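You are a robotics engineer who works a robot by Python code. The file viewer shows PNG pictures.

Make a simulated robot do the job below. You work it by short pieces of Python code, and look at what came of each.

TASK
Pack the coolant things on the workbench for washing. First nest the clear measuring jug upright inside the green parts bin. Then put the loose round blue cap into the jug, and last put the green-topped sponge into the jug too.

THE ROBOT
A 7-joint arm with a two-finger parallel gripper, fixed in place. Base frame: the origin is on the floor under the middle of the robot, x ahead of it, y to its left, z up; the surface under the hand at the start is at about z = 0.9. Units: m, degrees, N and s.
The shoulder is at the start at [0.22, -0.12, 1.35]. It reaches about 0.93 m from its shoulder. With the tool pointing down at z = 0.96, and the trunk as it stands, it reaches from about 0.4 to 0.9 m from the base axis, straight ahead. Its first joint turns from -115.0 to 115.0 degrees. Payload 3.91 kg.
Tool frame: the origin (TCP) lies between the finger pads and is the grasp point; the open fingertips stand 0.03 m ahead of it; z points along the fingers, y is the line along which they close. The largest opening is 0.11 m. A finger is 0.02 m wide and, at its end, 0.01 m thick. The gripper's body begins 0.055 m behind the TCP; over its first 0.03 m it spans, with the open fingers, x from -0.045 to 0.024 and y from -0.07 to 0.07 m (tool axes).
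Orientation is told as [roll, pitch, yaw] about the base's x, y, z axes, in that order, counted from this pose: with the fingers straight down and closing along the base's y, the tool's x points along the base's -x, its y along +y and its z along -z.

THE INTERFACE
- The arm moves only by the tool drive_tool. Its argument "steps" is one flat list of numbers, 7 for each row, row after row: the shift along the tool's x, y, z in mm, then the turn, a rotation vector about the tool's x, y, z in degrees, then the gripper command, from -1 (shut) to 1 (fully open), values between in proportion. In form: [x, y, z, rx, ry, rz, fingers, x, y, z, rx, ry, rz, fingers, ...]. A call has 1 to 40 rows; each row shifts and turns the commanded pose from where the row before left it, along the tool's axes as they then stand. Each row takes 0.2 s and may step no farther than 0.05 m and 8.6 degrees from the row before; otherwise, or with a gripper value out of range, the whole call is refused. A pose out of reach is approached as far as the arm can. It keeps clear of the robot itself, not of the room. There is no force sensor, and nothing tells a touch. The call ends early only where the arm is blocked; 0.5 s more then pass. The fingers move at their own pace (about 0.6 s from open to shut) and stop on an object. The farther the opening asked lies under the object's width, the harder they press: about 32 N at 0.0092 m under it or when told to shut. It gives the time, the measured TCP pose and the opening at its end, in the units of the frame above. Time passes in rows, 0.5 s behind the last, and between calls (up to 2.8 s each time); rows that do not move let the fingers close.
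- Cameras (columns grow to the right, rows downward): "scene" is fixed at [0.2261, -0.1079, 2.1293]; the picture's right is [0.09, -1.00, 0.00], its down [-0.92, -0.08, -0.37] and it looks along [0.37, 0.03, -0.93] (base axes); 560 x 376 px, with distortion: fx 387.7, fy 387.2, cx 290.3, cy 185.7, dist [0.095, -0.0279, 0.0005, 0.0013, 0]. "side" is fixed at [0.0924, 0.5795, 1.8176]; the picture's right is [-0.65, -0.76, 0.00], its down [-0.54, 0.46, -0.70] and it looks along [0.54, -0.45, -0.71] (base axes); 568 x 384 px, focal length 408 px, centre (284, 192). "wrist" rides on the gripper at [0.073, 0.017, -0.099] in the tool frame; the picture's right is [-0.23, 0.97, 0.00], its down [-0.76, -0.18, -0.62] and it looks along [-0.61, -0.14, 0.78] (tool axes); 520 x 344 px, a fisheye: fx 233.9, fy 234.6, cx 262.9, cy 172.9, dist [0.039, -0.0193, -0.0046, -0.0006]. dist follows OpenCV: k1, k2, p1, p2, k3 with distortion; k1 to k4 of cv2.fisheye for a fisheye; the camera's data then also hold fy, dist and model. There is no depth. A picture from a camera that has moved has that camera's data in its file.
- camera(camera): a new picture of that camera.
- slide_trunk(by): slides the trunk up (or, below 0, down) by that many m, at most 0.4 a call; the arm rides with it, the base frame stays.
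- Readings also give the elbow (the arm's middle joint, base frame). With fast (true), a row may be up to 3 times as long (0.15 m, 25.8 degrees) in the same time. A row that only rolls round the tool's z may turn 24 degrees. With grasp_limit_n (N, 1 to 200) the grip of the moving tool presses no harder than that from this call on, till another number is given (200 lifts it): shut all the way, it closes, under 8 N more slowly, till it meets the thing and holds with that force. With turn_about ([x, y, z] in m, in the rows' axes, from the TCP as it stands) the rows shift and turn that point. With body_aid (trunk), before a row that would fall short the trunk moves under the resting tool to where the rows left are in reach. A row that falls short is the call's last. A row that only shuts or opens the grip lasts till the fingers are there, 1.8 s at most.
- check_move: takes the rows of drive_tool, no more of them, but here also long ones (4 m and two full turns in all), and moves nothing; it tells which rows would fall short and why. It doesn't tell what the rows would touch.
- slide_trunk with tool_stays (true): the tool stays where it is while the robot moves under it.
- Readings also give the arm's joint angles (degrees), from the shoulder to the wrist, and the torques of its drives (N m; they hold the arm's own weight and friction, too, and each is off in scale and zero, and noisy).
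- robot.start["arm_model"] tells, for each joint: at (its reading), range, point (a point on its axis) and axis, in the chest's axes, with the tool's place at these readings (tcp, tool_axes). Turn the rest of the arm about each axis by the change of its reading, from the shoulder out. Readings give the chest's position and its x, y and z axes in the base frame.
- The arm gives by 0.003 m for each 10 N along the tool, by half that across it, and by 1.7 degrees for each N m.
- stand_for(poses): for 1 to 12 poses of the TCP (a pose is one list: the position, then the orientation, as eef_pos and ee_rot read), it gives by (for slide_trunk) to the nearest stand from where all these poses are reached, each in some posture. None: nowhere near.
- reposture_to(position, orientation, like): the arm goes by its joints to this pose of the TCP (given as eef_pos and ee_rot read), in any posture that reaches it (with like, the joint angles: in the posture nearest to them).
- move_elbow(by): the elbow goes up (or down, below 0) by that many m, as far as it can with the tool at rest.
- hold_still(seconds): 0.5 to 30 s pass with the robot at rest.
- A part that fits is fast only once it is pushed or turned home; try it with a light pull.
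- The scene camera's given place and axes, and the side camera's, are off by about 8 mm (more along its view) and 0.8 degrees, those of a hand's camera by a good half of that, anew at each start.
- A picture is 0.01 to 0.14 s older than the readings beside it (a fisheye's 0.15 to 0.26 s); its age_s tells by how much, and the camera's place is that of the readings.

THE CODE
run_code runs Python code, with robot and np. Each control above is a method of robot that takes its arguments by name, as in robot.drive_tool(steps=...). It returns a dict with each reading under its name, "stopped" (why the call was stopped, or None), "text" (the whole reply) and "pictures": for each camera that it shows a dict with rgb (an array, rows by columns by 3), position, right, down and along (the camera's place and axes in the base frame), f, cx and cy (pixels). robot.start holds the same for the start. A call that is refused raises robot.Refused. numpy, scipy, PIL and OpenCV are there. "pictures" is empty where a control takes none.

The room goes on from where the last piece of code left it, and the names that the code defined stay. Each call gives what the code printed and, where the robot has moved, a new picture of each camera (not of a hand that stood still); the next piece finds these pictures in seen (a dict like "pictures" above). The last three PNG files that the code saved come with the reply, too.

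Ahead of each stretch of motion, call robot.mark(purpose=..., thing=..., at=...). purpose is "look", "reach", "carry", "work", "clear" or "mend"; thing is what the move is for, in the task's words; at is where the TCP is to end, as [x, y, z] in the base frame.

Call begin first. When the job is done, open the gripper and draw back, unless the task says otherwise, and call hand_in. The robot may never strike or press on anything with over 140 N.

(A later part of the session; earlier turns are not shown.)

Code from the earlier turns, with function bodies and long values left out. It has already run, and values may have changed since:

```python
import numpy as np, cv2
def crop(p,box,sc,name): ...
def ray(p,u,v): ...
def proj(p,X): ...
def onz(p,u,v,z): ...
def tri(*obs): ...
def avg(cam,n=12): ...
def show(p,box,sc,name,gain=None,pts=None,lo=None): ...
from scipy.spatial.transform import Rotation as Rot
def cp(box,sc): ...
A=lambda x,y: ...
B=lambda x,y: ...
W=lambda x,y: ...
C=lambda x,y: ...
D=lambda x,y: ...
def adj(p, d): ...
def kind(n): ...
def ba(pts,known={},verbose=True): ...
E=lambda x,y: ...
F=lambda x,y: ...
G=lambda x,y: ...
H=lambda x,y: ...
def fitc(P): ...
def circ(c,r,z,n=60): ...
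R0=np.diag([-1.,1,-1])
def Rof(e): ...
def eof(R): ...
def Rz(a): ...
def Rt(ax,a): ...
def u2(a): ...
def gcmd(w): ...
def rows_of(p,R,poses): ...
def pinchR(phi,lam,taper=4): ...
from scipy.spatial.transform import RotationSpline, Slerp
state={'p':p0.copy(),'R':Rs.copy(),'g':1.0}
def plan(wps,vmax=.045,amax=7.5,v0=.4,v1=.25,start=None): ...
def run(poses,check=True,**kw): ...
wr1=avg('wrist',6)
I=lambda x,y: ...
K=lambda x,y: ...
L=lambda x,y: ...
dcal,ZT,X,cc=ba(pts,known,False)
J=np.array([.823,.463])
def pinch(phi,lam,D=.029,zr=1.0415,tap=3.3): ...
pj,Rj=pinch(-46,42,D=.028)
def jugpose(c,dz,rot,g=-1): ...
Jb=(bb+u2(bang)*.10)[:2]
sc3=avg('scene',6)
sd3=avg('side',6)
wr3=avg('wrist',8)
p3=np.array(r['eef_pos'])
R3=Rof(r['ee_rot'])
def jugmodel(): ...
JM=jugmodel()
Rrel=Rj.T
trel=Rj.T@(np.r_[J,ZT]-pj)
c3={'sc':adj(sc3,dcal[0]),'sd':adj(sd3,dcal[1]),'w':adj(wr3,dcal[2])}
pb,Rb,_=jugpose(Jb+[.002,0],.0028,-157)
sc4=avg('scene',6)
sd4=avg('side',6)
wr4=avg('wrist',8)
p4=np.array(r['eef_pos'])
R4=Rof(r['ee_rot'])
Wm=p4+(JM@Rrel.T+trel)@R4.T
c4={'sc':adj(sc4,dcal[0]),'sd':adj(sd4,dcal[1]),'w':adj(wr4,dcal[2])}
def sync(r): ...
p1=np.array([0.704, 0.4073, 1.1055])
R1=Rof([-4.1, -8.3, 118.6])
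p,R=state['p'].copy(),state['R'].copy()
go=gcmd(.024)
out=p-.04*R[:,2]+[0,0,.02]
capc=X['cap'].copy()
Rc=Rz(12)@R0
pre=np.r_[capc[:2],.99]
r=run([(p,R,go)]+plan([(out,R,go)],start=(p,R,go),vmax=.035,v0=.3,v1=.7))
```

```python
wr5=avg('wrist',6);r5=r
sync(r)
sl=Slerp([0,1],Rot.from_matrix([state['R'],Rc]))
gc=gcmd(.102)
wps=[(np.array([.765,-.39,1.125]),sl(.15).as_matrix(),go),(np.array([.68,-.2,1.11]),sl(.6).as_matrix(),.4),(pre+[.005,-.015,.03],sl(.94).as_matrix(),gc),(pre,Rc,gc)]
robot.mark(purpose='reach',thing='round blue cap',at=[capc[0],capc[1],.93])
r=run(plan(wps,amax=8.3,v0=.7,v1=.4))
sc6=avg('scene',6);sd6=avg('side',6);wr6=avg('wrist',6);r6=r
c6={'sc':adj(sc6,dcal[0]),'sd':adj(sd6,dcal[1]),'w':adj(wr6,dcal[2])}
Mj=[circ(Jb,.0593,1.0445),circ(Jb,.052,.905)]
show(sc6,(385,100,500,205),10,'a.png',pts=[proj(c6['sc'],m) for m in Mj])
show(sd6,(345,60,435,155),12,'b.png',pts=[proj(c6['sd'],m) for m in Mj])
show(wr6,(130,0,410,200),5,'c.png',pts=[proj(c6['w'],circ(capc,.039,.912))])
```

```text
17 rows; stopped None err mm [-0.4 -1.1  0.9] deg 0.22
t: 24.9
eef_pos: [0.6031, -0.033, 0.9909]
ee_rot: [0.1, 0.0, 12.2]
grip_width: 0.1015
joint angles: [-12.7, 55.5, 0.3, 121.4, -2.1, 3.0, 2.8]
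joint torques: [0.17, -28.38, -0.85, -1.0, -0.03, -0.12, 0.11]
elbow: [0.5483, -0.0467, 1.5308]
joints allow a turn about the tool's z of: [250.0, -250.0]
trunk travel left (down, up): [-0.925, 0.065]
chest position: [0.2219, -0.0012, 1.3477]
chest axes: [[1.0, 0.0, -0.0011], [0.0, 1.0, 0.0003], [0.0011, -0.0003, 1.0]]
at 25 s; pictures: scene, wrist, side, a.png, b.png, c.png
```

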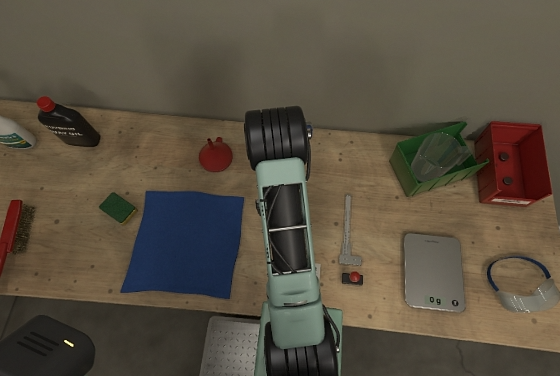

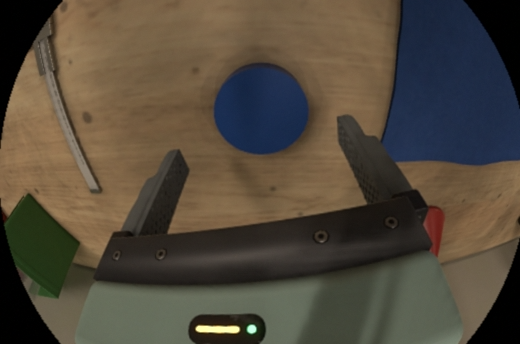

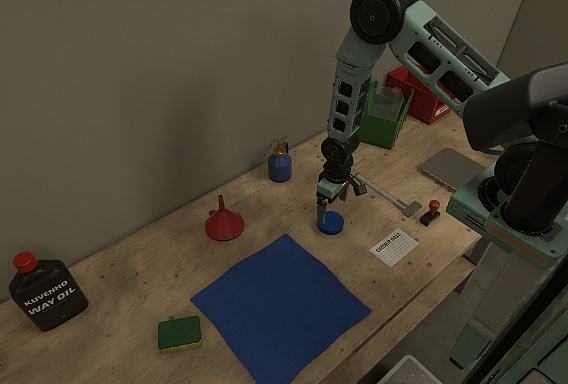

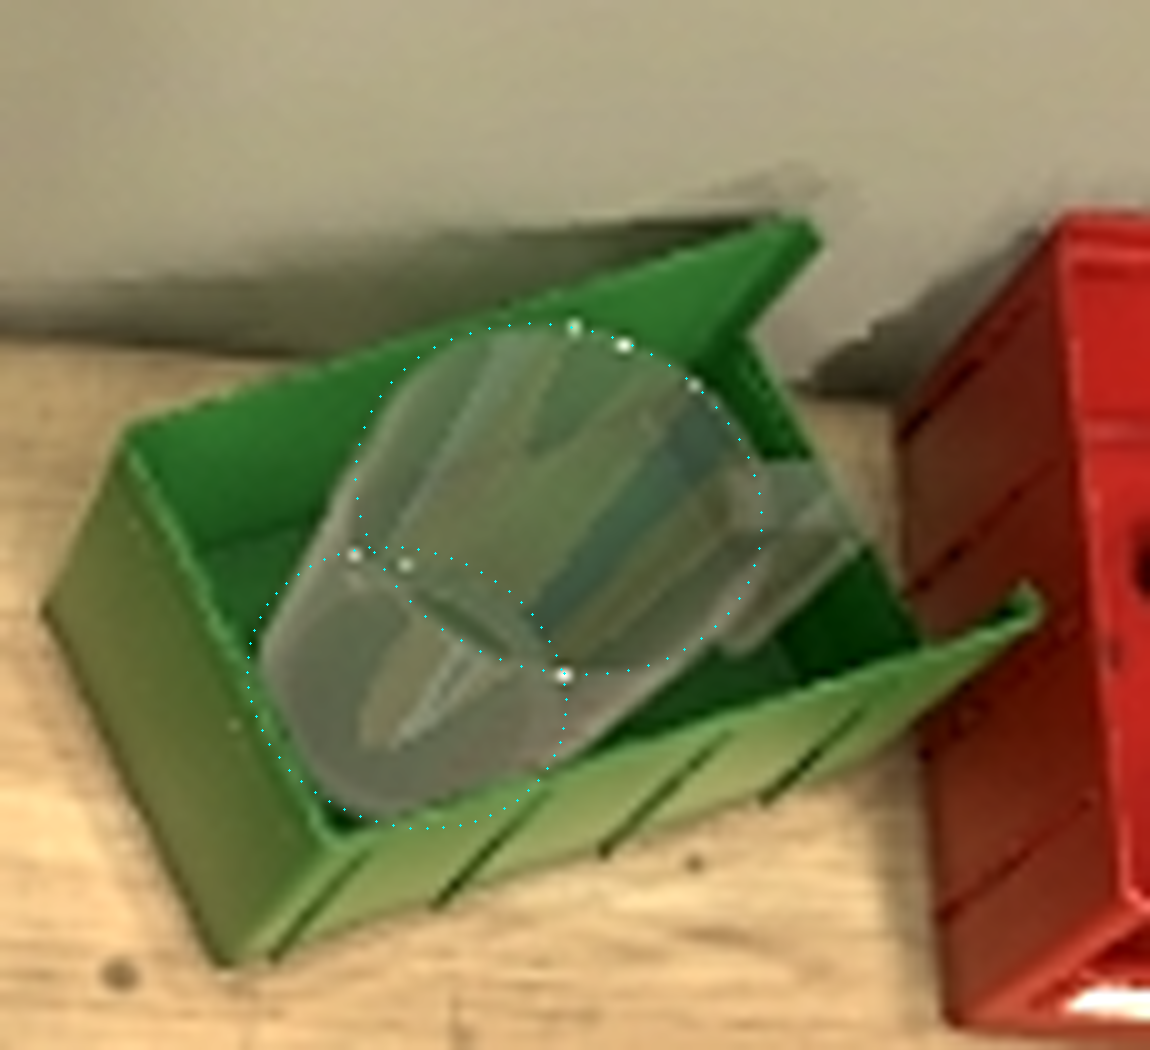

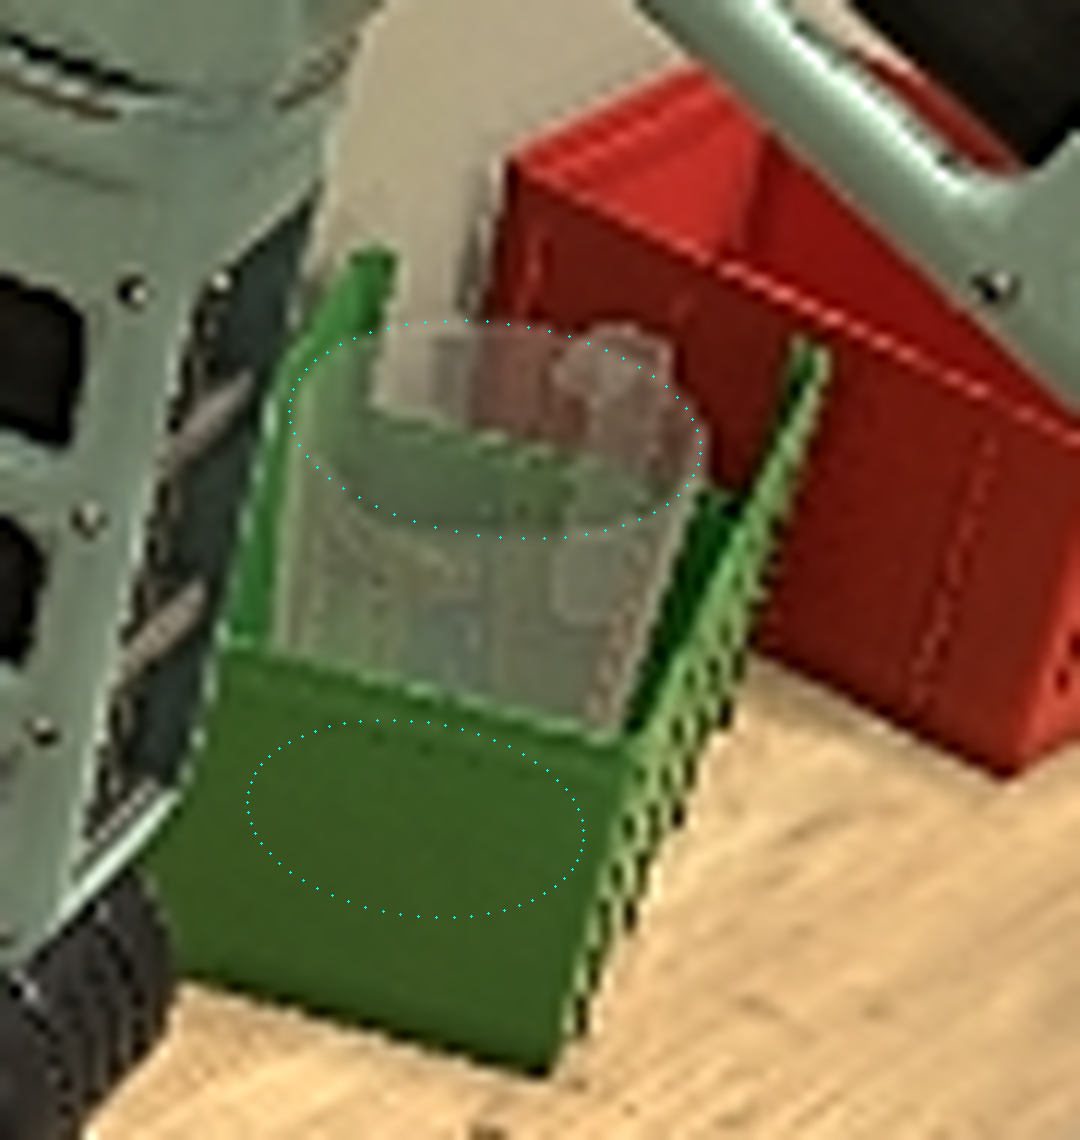

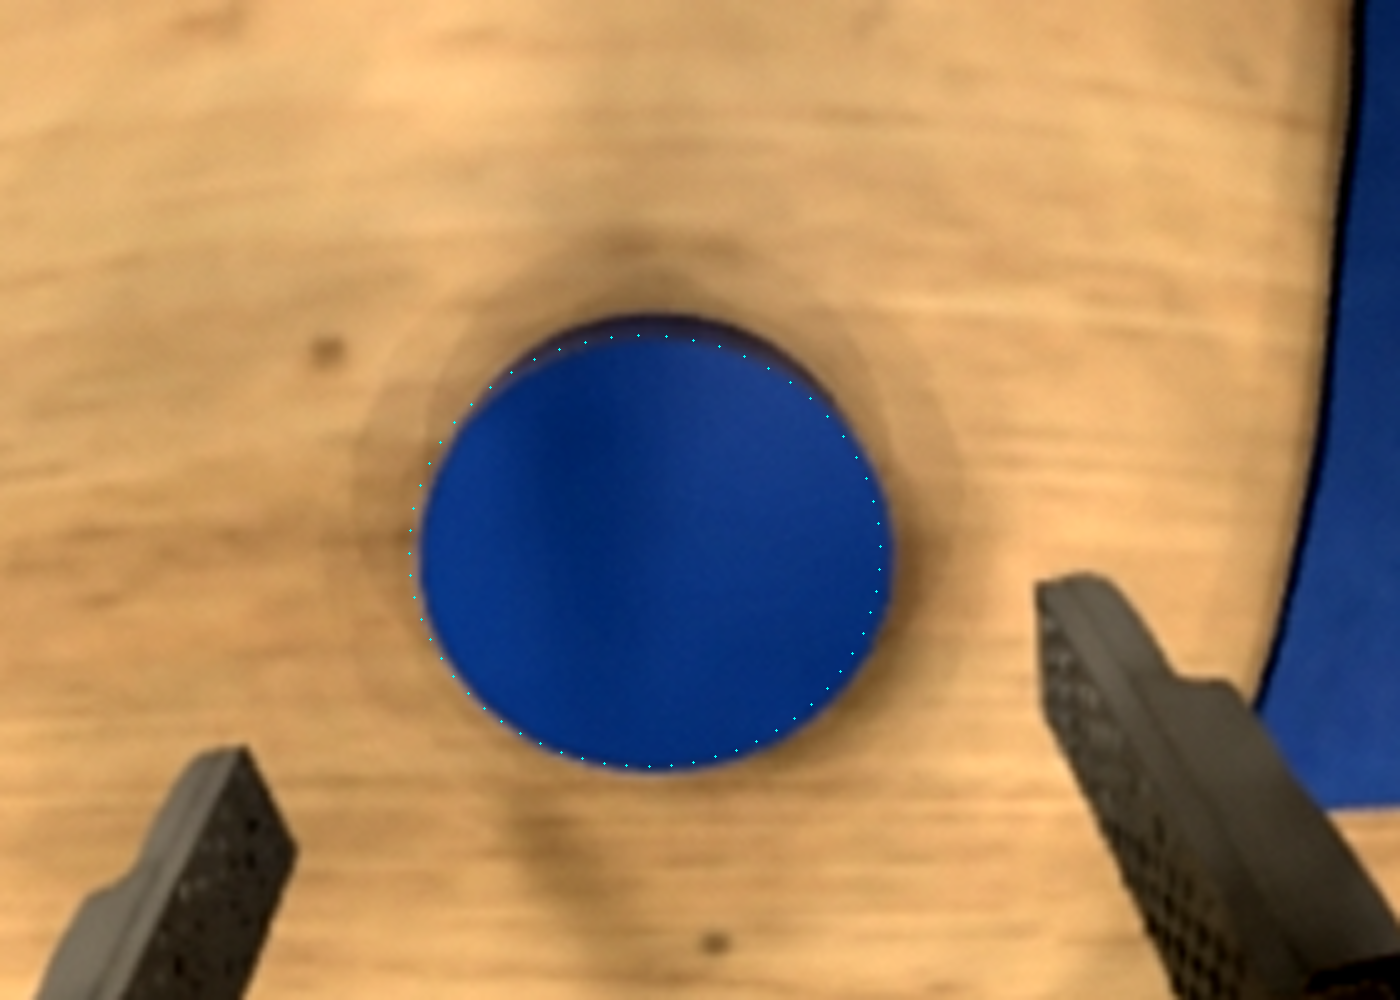

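```python
N=lambda x,y:cp((130,0),5)(x,y)
cf,_=fitc([onz(c6['w'],*N(*q),.912) for q in[(420,555),(450,440),(540,362),(650,337),(770,365),(860,450),(893,555),(860,665),(770,745),(650,771),(530,735),(450,660)]])
print(cf,_)
sync(r6)
pc=np.r_[cf[:2],.9308]
Ra=Rz(12)@R0
print(robot.check_move(steps=rows_of(state['p'],state['R'],[(pc,Rc,0),(np.r_[Jb,1.11],Ra,0),(np.r_[Jb,1.03],Ra,0)]))['text'])
robot.mark(purpose='reach',thing='round blue cap',at=pc.tolist())
r=run(plan([(pc,Rc,gcmd(.096))],vmax=.03)+[(pc,Rc,-1)],grasp_limit_n=15)
```

```text
[ 0.6041 -0.03    0.0393] 0.0005
every row is in reach
5 rows; stopped None err mm [1.1 1.3 0.1] deg 0.32
t: 28.9
eef_pos: [0.6052, -0.0287, 0.9309]
ee_rot: [-0.1, 0.0, 11.7]
grip_width: 0.076
joint angles: [-13.4, 64.9, 0.0, 116.1, -1.5, -1.0, 3.3]
joint torques: [0.55, -28.81, -0.38, -0.15, -0.13, 0.12, 0.08]
elbow: [0.5721, -0.037, 1.4731]
joints allow a turn about the tool's z of: [270.0, -270.0]
trunk travel left (down, up): [-0.925, 0.065]
chest position: [0.222, -0.0011, 1.3477]
chest axes: [[1.0, 0.0, -0.0011], [0.0, 1.0, 0.0003], [0.0011, -0.0003, 1.0]]
at 29 s; pictures: scene, wrist, side
```

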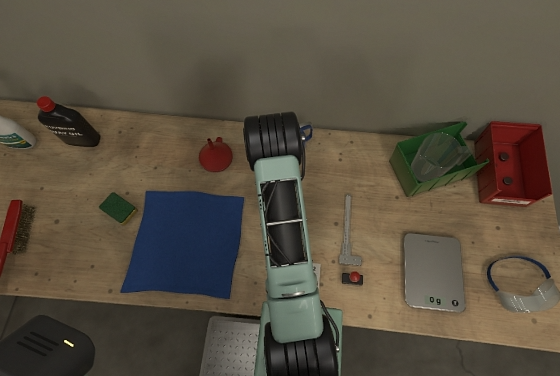

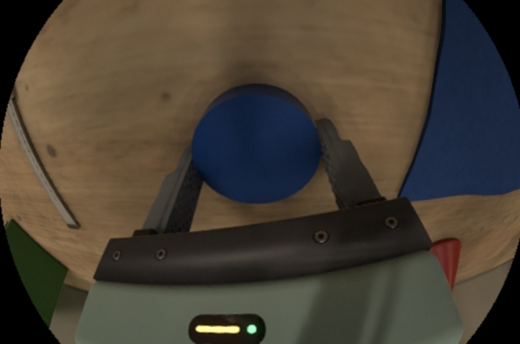

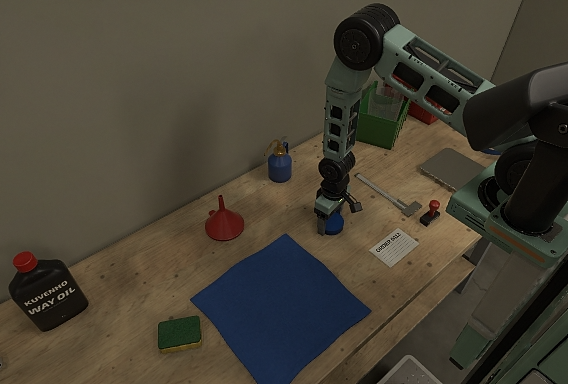

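```python
sync(r)
J2=Jb+[.001,-.001]
above=np.r_[J2,1.10]
wps=[(pc+[.004,-.008,.05],Ra,-1),(np.array([.67,-.19,1.09]),Ra,-1),(np.array([.785,-.43,1.125]),Ra,-1),(above,Ra,-1)]
robot.mark(purpose='carry',thing='round blue cap',at=np.r_[J2,1.04].tolist())
r=run(plan(wps))
sc7=avg('scene',4);sd7=avg('side',4);wr7=avg('wrist',8);r7=r
c7={'sc':adj(sc7,dcal[0]),'sd':adj(sd7,dcal[1]),'w':adj(wr7,dcal[2])}
Mj=[circ(J2,.0593,1.0445),circ(J2,.041,.899)]
show(sd7,(345,30,445,155),9,'b.png',pts=[proj(c7['sd'],m) for m in Mj])
show(wr7,(130,0,410,240),5,'c.png',pts=[proj(c7['w'],m) for m in Mj])
```

```text
16 rows; stopped None err mm [ 0.9  0.4 -2.2] deg 0.51
t: 32.5
eef_pos: [0.8233, -0.5038, 1.0978]
ee_rot: [0.4, 0.1, 12.3]
grip_width: 0.076
joint angles: [34.7, 79.5, 8.9, 30.1, -9.2, 70.8, -42.2]
joint torques: [0.69, -40.03, -0.74, -4.63, -0.11, -0.01, 0.08]
elbow: [0.5367, -0.3339, 1.3819]
joints allow a turn about the tool's z of: [220.0, -130.0]
trunk travel left (down, up): [-0.925, 0.065]
chest position: [0.2223, -0.0016, 1.3479]
chest axes: [[1.0, 0.0, -0.0012], [0.0, 1.0, 0.0011], [0.0012, -0.0011, 1.0]]
at 32 s; pictures: scene, wrist, side, b.png, c.png
```

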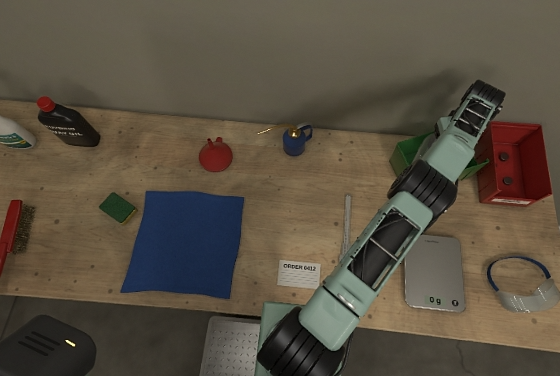

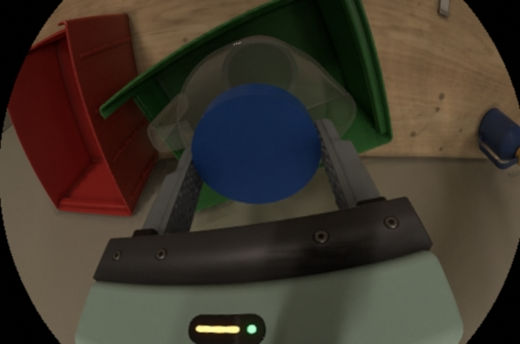

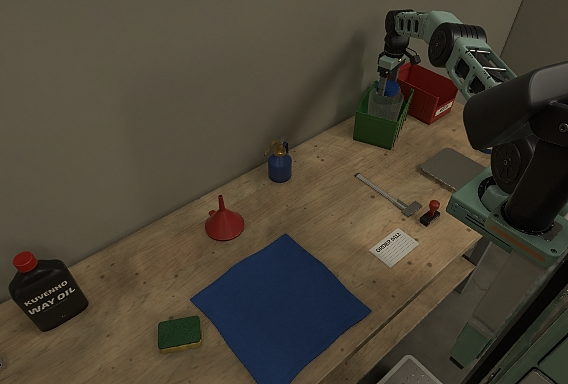

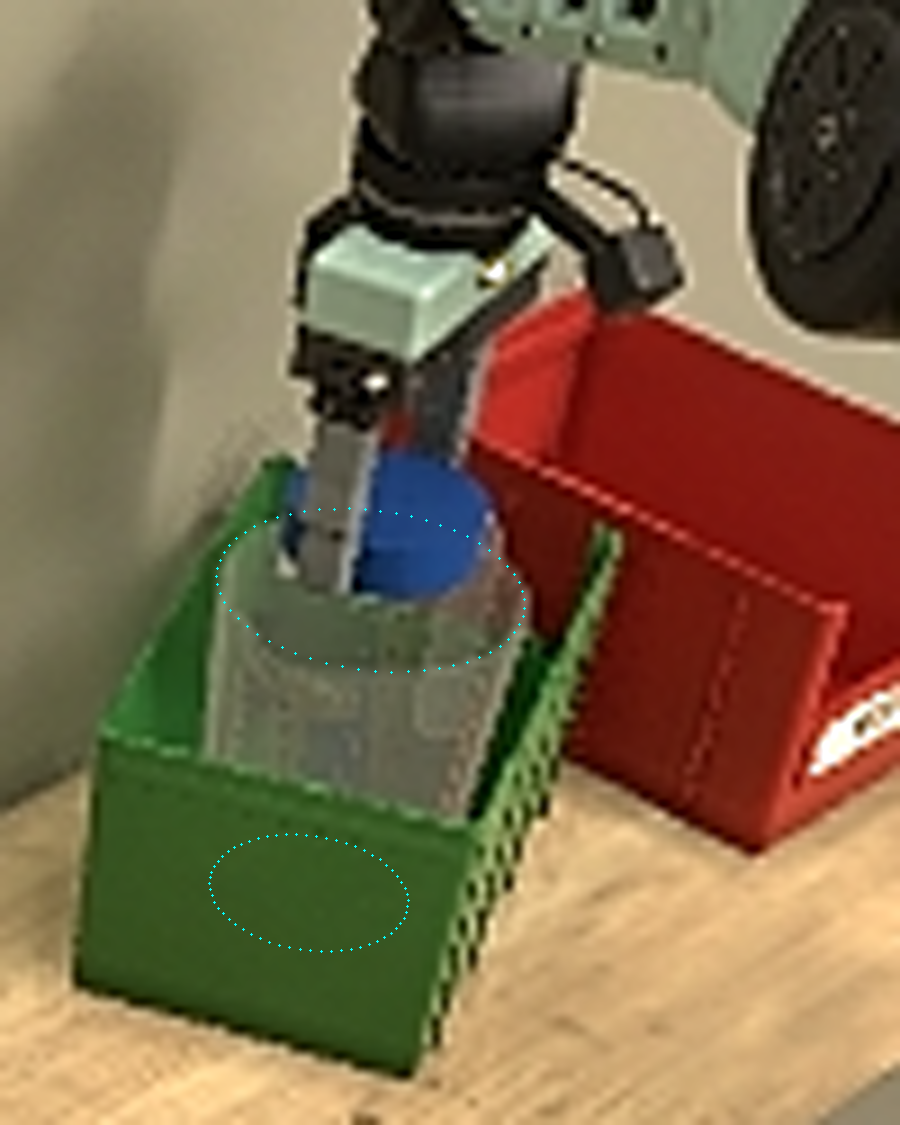

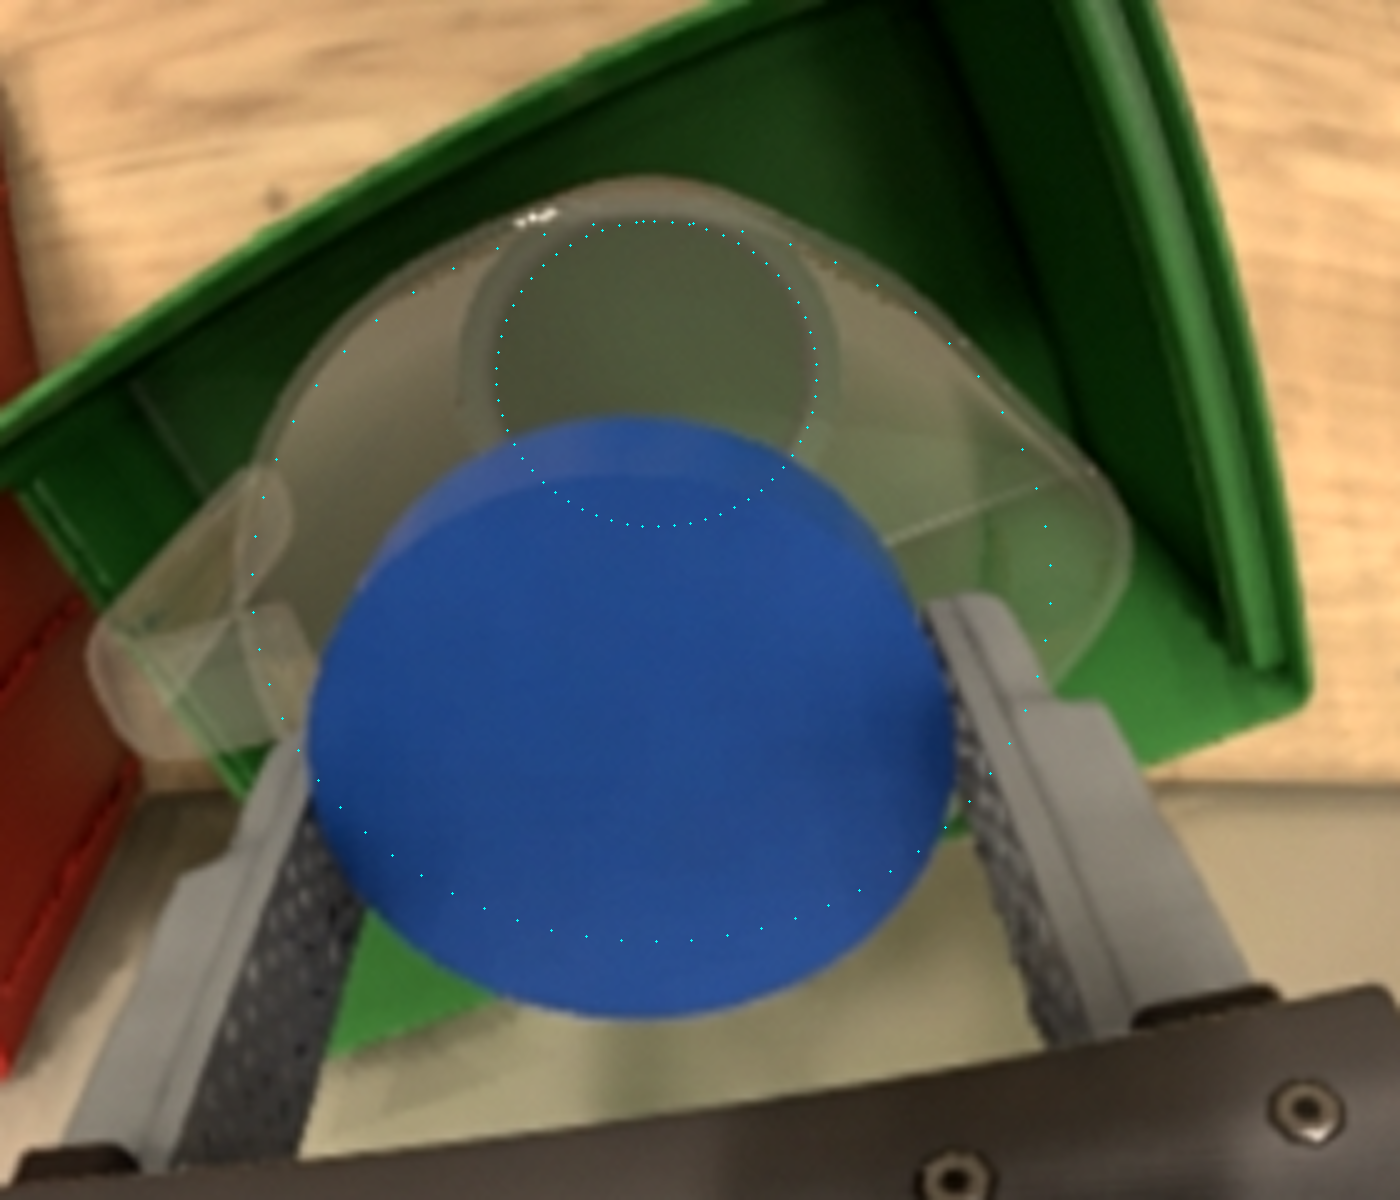

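```python
N=lambda x,y:cp((130,0),5)(x,y)
ro=[(242,640),(236,570),(254,455),(298,365),(380,281),(450,238),(520,211),(800,228),(850,253)]
ri=[(275,450),(322,358),(400,288),(470,250),(810,252)]
base=[(460,360),(475,290),(520,235),(800,262),(832,320),(838,380)]
p7=np.array(r7['eef_pos']);R7=Rof(r7['ee_rot'])
for z in(1.0425,1.0445,1.0465):
    print(z,fitc([onz(c7['w'],*N(*q),z) for q in ro]),fitc([onz(c7['w'],*N(*q),z) for q in ri]))
print('inner floor',fitc([onz(c7['w'],*N(*q),.904) for q in base]),fitc([onz(c7['w'],*N(*q),.91) for q in base]))
print('spout',[np.round(onz(c7['w'],*N(*q),1.0445),4) for q in[(1132,545),(1085,640),(1075,450)]])
# wall thickness from the pinch
print(p7,R7[:,1])
```

```text
1.0425 (array([ 0.8206, -0.5061,  0.0604]), np.float64(0.0003)) (array([ 0.8197, -0.5063,  0.0572]), np.float64(0.0004))
1.0445 (array([ 0.8196, -0.5061,  0.0597]), np.float64(0.0003)) (array([ 0.8187, -0.5062,  0.0565]), np.float64(0.0004))
1.0465 (array([ 0.8186, -0.506 ,  0.0589]), np.float64(0.0003)) (array([ 0.8177, -0.5061,  0.0558]), np.float64(0.0004))
inner floor (array([ 0.8202, -0.5062,  0.0478]), np.float64(0.0004)) (array([ 0.8187, -0.5061,  0.0468]), np.float64(0.0004))
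spout [array([ 0.8062, -0.434 ,  1.0445]), array([ 0.8221, -0.4386,  1.0445]), array([ 0.7924, -0.4451,  1.0445])]
[ 0.8233 -0.5038  1.0978] [-0.21301329  0.97702436  0.00698125]
at 32 s; pictures: none, as the robot has not moved
```

```python
sync(r7)
J2=np.array([.8198,-.5058])
pr=np.r_[J2,1.047]
robot.mark(purpose='carry',thing='round blue cap',at=pr.tolist())
poses=plan([(np.r_[J2,1.08],Ra,-1),(pr,Ra,-1)],vmax=.022)
r=run(poses+[(pr,Ra,-1),(pr,Ra,gcmd(.084))])
wr8=avg('wrist',6);r8=r
show(wr8,(110,0,410,240),4,'c.png')
```

```text
6 rows; stopped None err mm [-0.1  0.   1.8] deg 0.74
t: 34.1
eef_pos: [0.8197, -0.5058, 1.0488]
ee_rot: [-0.6, -0.3, 11.7]
grip_width: 0.084
joint angles: [34.8, 83.3, 8.4, 30.3, -9.4, 66.0, -41.8]
joint torques: [0.96, -36.03, 0.09, -4.07, 0.03, 0.24, 0.06]
elbow: [0.5374, -0.3347, 1.3564]
joints allow a turn about the tool's z of: [220.0, -130.0]
trunk travel left (down, up): [-0.925, 0.065]
chest position: [0.2221, -0.0014, 1.3479]
chest axes: [[1.0, 0.0, -0.0011], [0.0, 1.0, 0.001], [0.0011, -0.001, 1.0]]
at 34 s; pictures: scene, wrist, side, c.png
```

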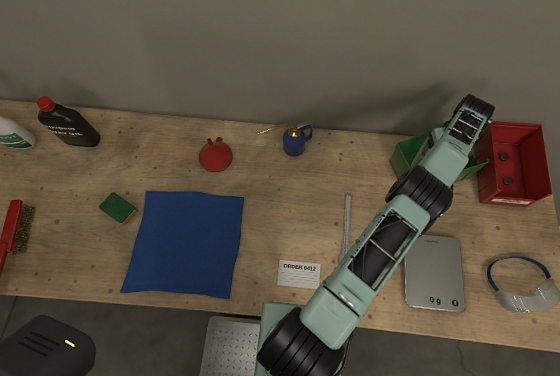

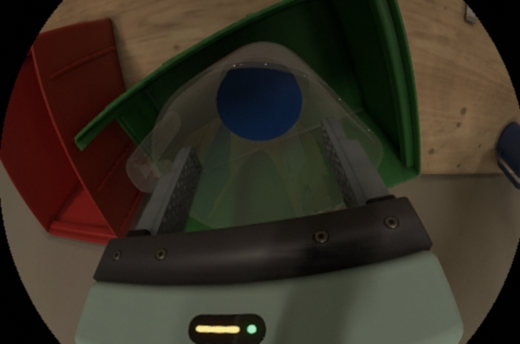

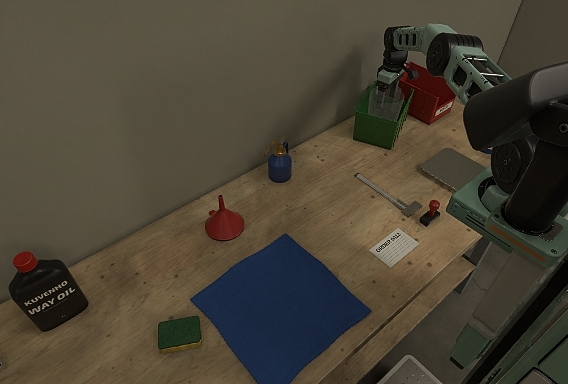

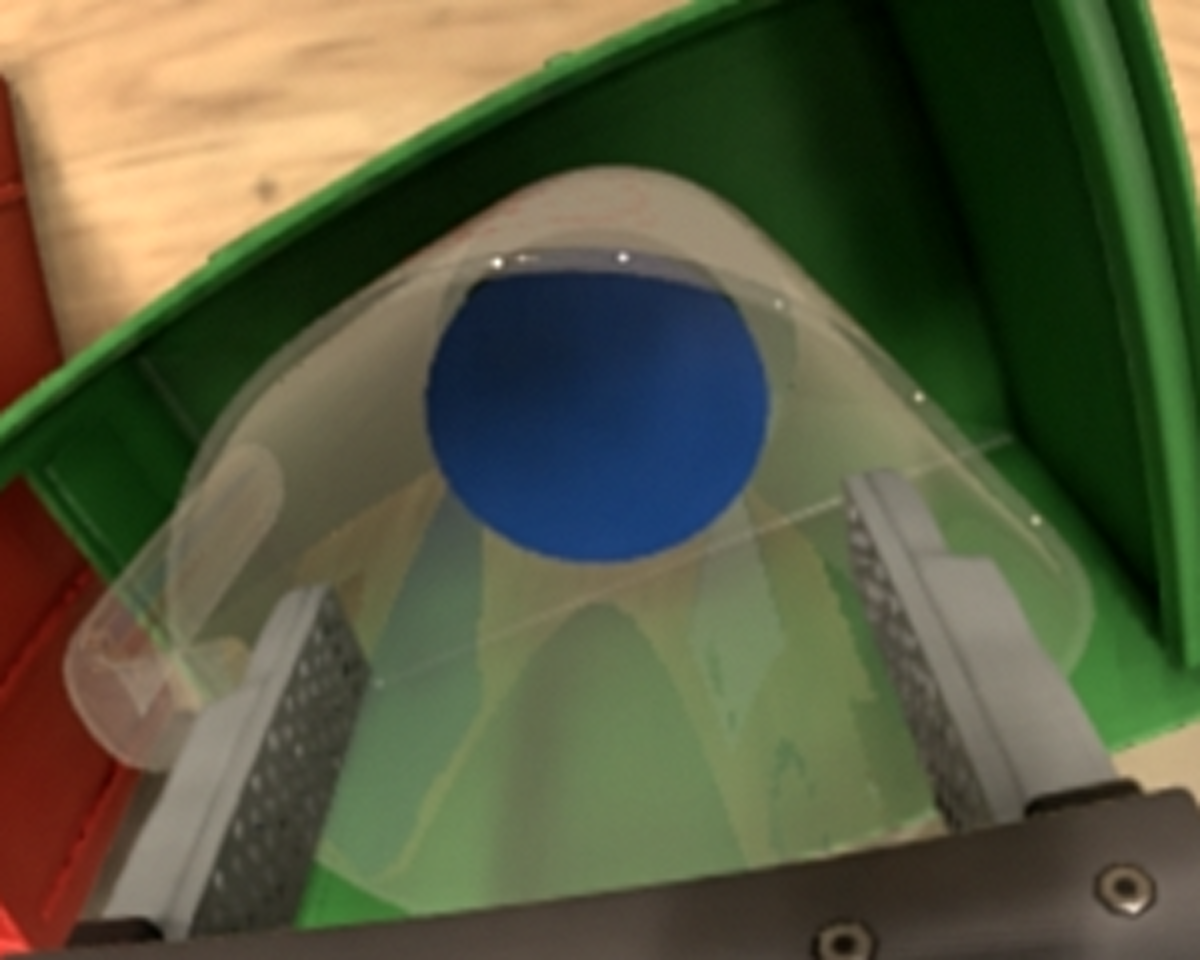

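```python
c8=adj(wr8,dcal[2]);N=lambda x,y:cp((110,0),4)(x,y)
ce=[(427,400),(445,315),(450,480),(510,540),(600,562),(700,530),(755,470),(770,400),(750,315)]
for z in(.92,.925,.93,.94):print(z,fitc([onz(c8,*N(*q),z) for q in ce]))
print(fitc([onz(c8,*N(*q),1.0435) for q in[(165,600),(185,490),(235,395),(300,332),(400,277),(500,252),(620,247),(750,277)]]))
sp=[(A(200,548),B(88,962)),(A(110,641),B(92,1097)),(A(245,742),B(307,1058)),(A(336,650),B(297,924))]
SP=np.array([tri((cc['sc'],*a[1:]),(cc['sd'],*b[1:]))[0] for a,b in sp]);print(np.round(SP,4))
sm=SP.mean(0);ax=((SP[0]-SP[3])+(SP[1]-SP[2]))/2;ay=((SP[1]-SP[0])+(SP[2]-SP[3]))/2
print(sm,np.linalg.norm(ax),np.linalg.norm(ay),np.degrees(np.arctan2(ax[1],ax[0])),np.degrees(np.arctan2(ay[1],ay[0])))
edge=np.vstack([SP[i]+np.linspace(0,1,12)[:,None]*(SP[(i+1)%4]-SP[i]) for i in range(4)])
low=edge.copy();low[:,2]=ZT
show(wr1,(280,75,390,175),10,'a.png',pts=[proj(cc['w1'],edge),proj(cc['w1'],low)])
sd8=avg('side',4)
show(sd8,(140,300,220,370),13,'b.png',pts=[proj(cc['sd'],edge),proj(cc['sd'],low)])
```

```text
0.92 (array([ 0.8295, -0.5078,  0.0454]), np.float64(0.0009))
0.925 (array([ 0.8275, -0.5076,  0.0444]), np.float64(0.0009))
0.93 (array([ 0.8255, -0.5074,  0.0434]), np.float64(0.0009))
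0.94 (array([ 0.8215, -0.5071,  0.0414]), np.float64(0.0008))
(array([ 0.822 , -0.5071,  0.0616]), np.float64(0.0003))
[[0.632  0.5089 0.9232]
 [0.5738 0.5389 0.9241]
 [0.5264 0.4555 0.9252]
 [0.5827 0.4233 0.9258]]
[0.5787173  0.48167053 0.92456571] 0.09734844028538331 0.06515212517191396 60.258250134926236 151.49173417472875
at 34 s; pictures: a.png, b.png
```

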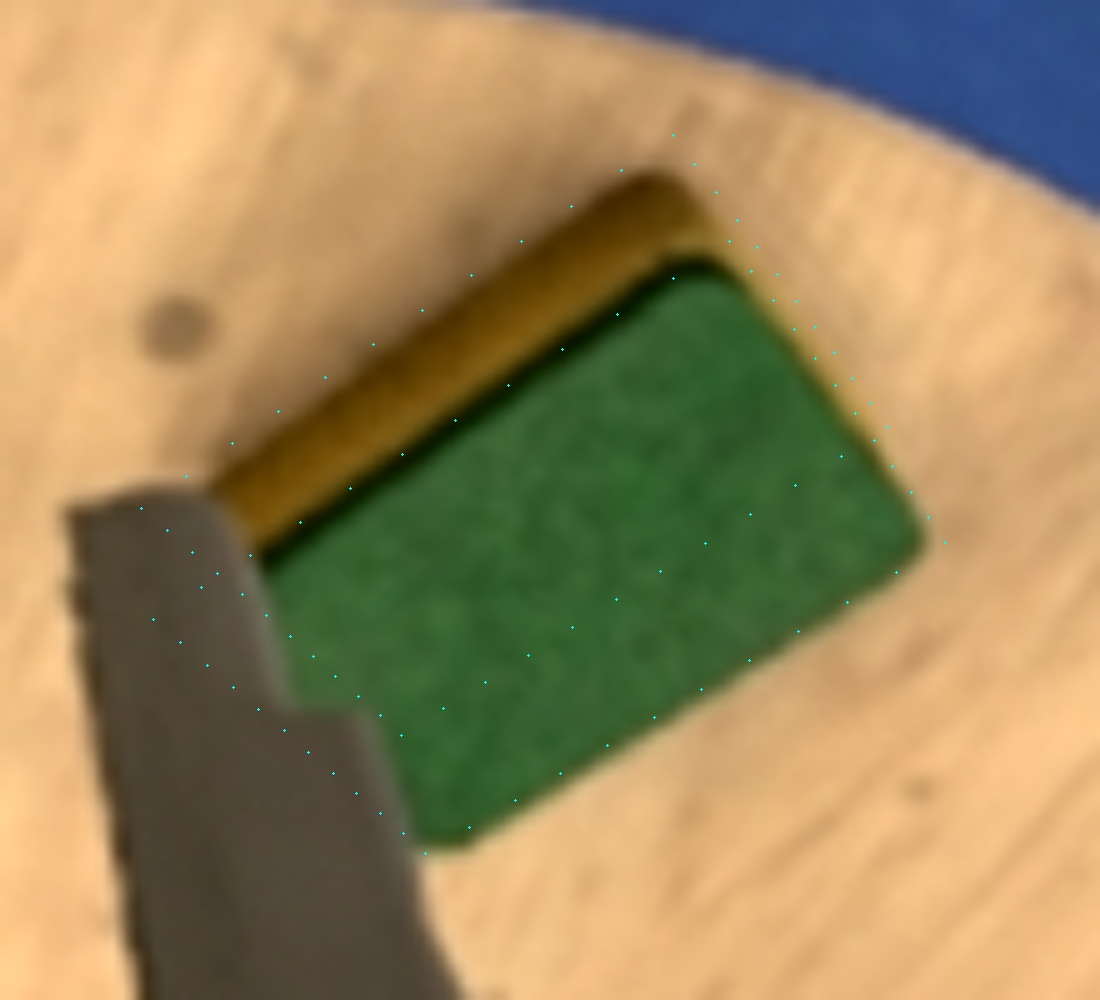

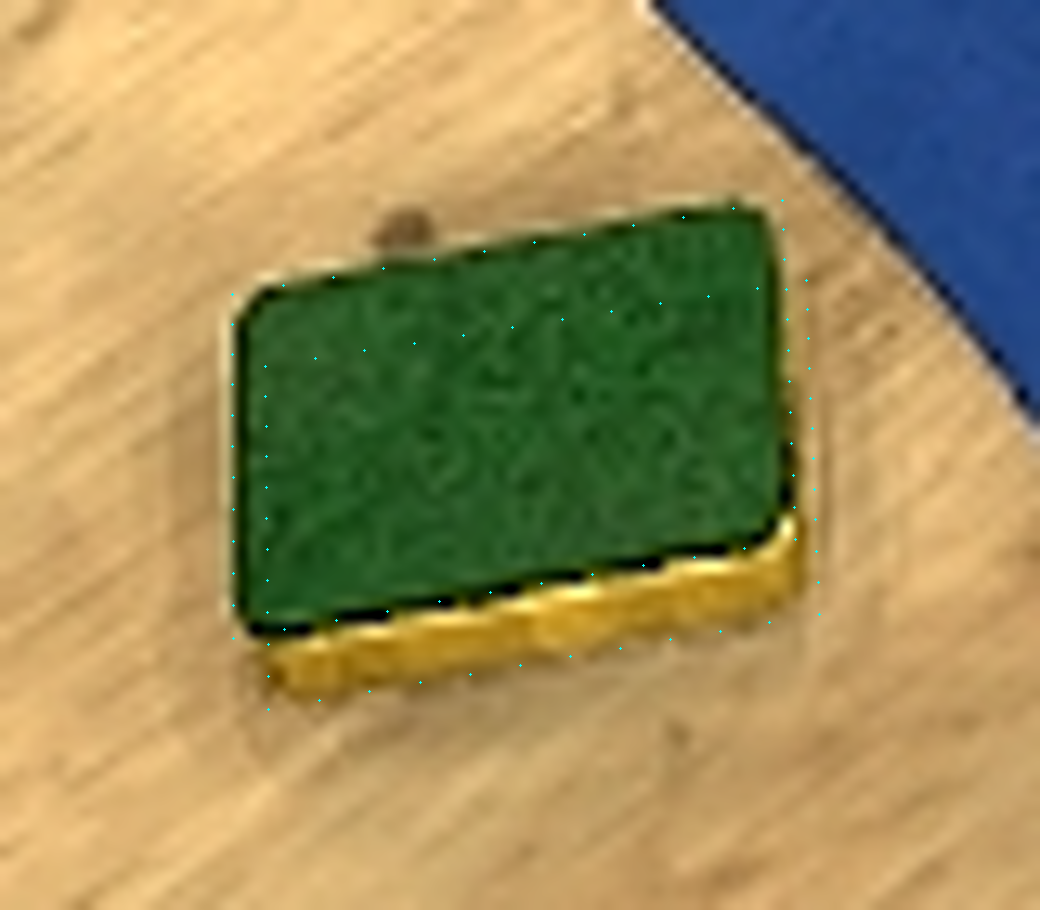

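```python
q=robot.camera(camera='wrist');print(q['text'],q['pictures']['wrist']['age_s'])
wr9=avg('wrist',6);c9=adj(wr9,dcal[2])
show(wr9,(110,0,410,240),4,'c.png',pts=[proj(c9,circ(J2,.039,.921))])
sd9=avg('side',4)
show(sd9,(345,30,445,155),9,'b.png')
```

```text
taken 0.17
at 34 s; pictures: c.png, b.png
```

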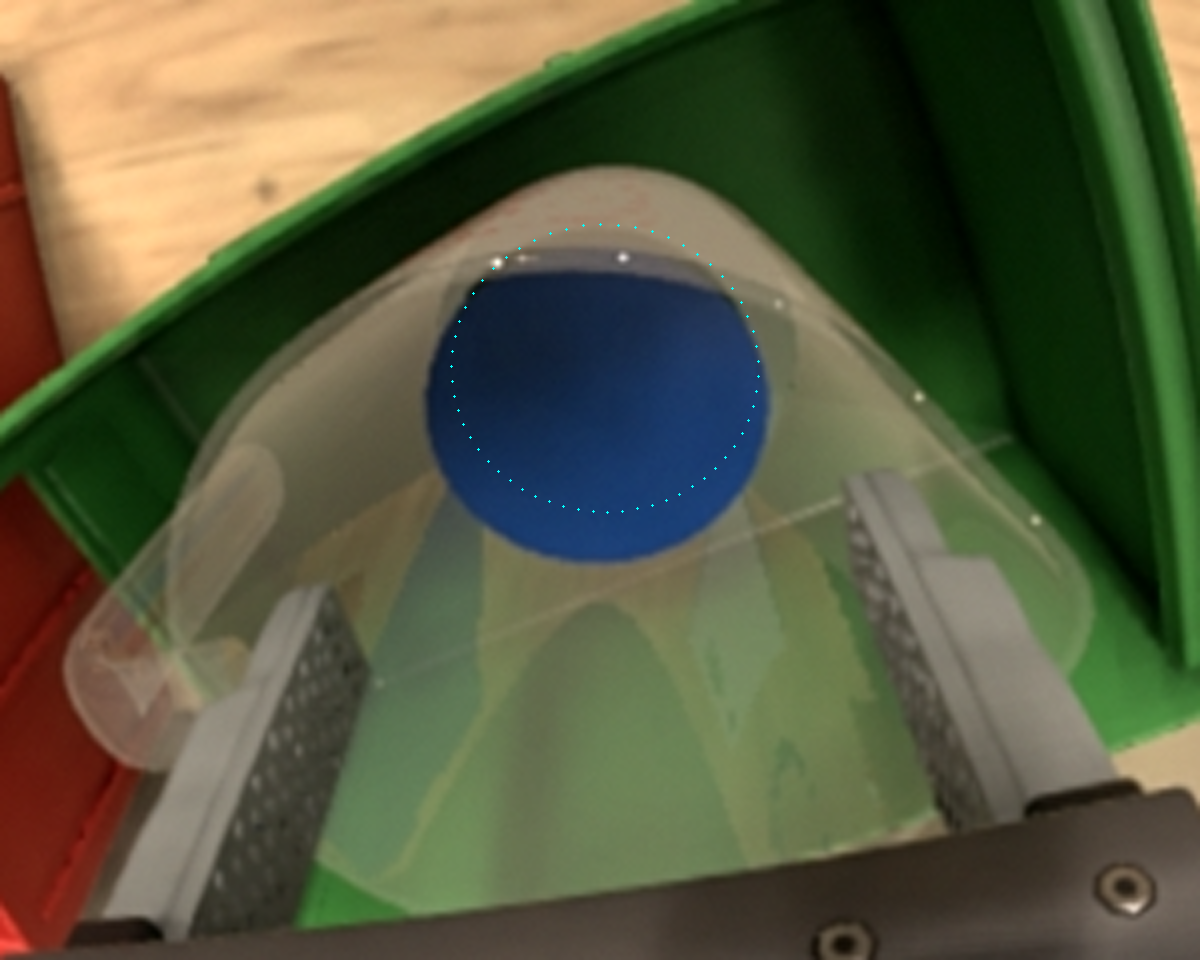

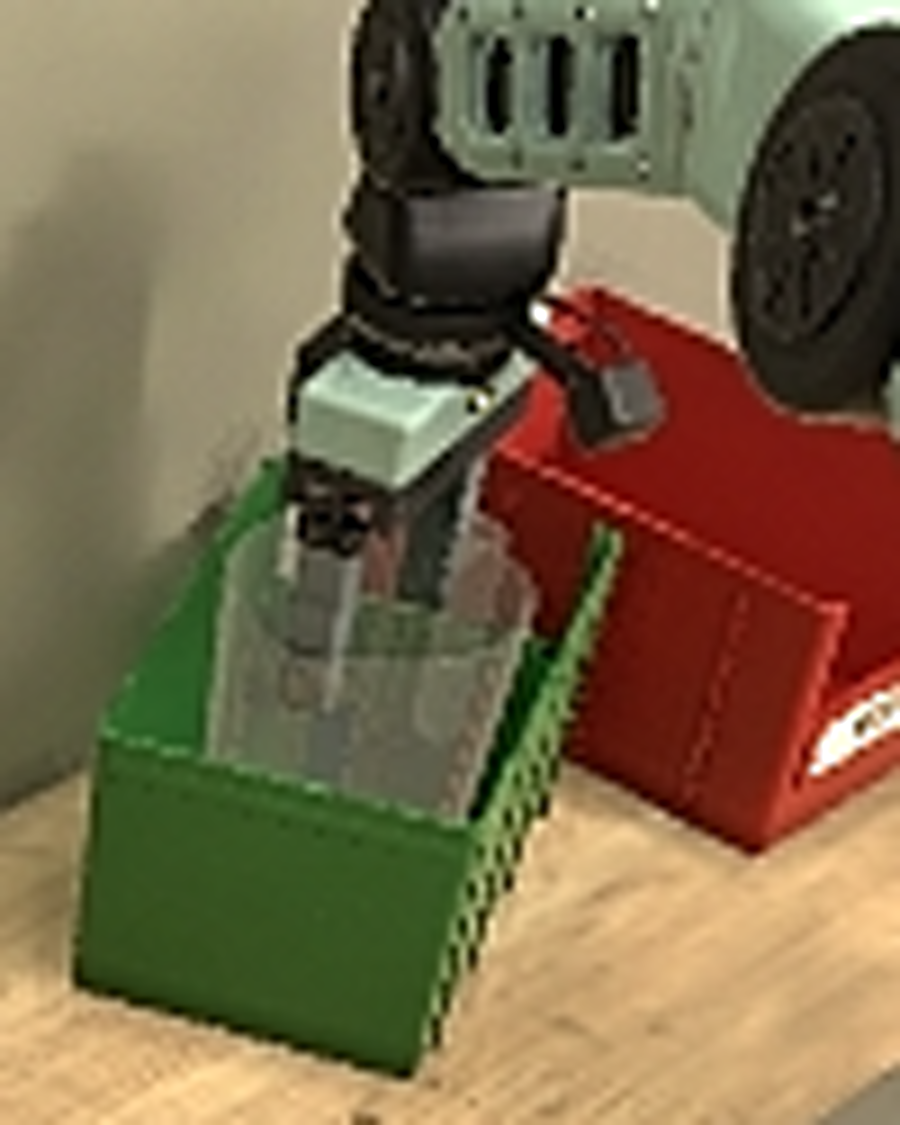

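```python
sync(r8)
up=np.r_[J2,1.105]
robot.mark(purpose='clear',thing='round blue cap',at=up.tolist())
r=run(plan([(up,Ra,gcmd(.084))],vmax=.035,v0=.5,v1=.7))
wr9=avg('wrist',6);c9=adj(wr9,dcal[2]);r9=r
show(wr9,(130,0,410,200),5,'c.png',pts=[proj(c9,circ(J2,.039,.921)),proj(c9,circ(J2,.06,1.0435))])
```

```text
3 rows; stopped None err mm [-0.2 -1.7 -0.8] deg 0.41
t: 35.2
eef_pos: [0.8196, -0.5075, 1.1042]
ee_rot: [0.3, 0.2, 12.2]
grip_width: 0.084
joint angles: [35.0, 78.4, 8.6, 31.6, -9.0, 70.6, -42.5]
joint torques: [0.35, -40.05, 0.21, -5.33, -0.05, 0.15, -0.01]
elbow: [0.5362, -0.3328, 1.3882]
joints allow a turn about the tool's z of: [220.0, -130.0]
trunk travel left (down, up): [-0.925, 0.065]
chest position: [0.2222, -0.0016, 1.3479]
chest axes: [[1.0, 0.0, -0.0012], [0.0, 1.0, 0.0011], [0.0012, -0.0011, 1.0]]
at 35 s; pictures: scene, wrist, side, c.png
```

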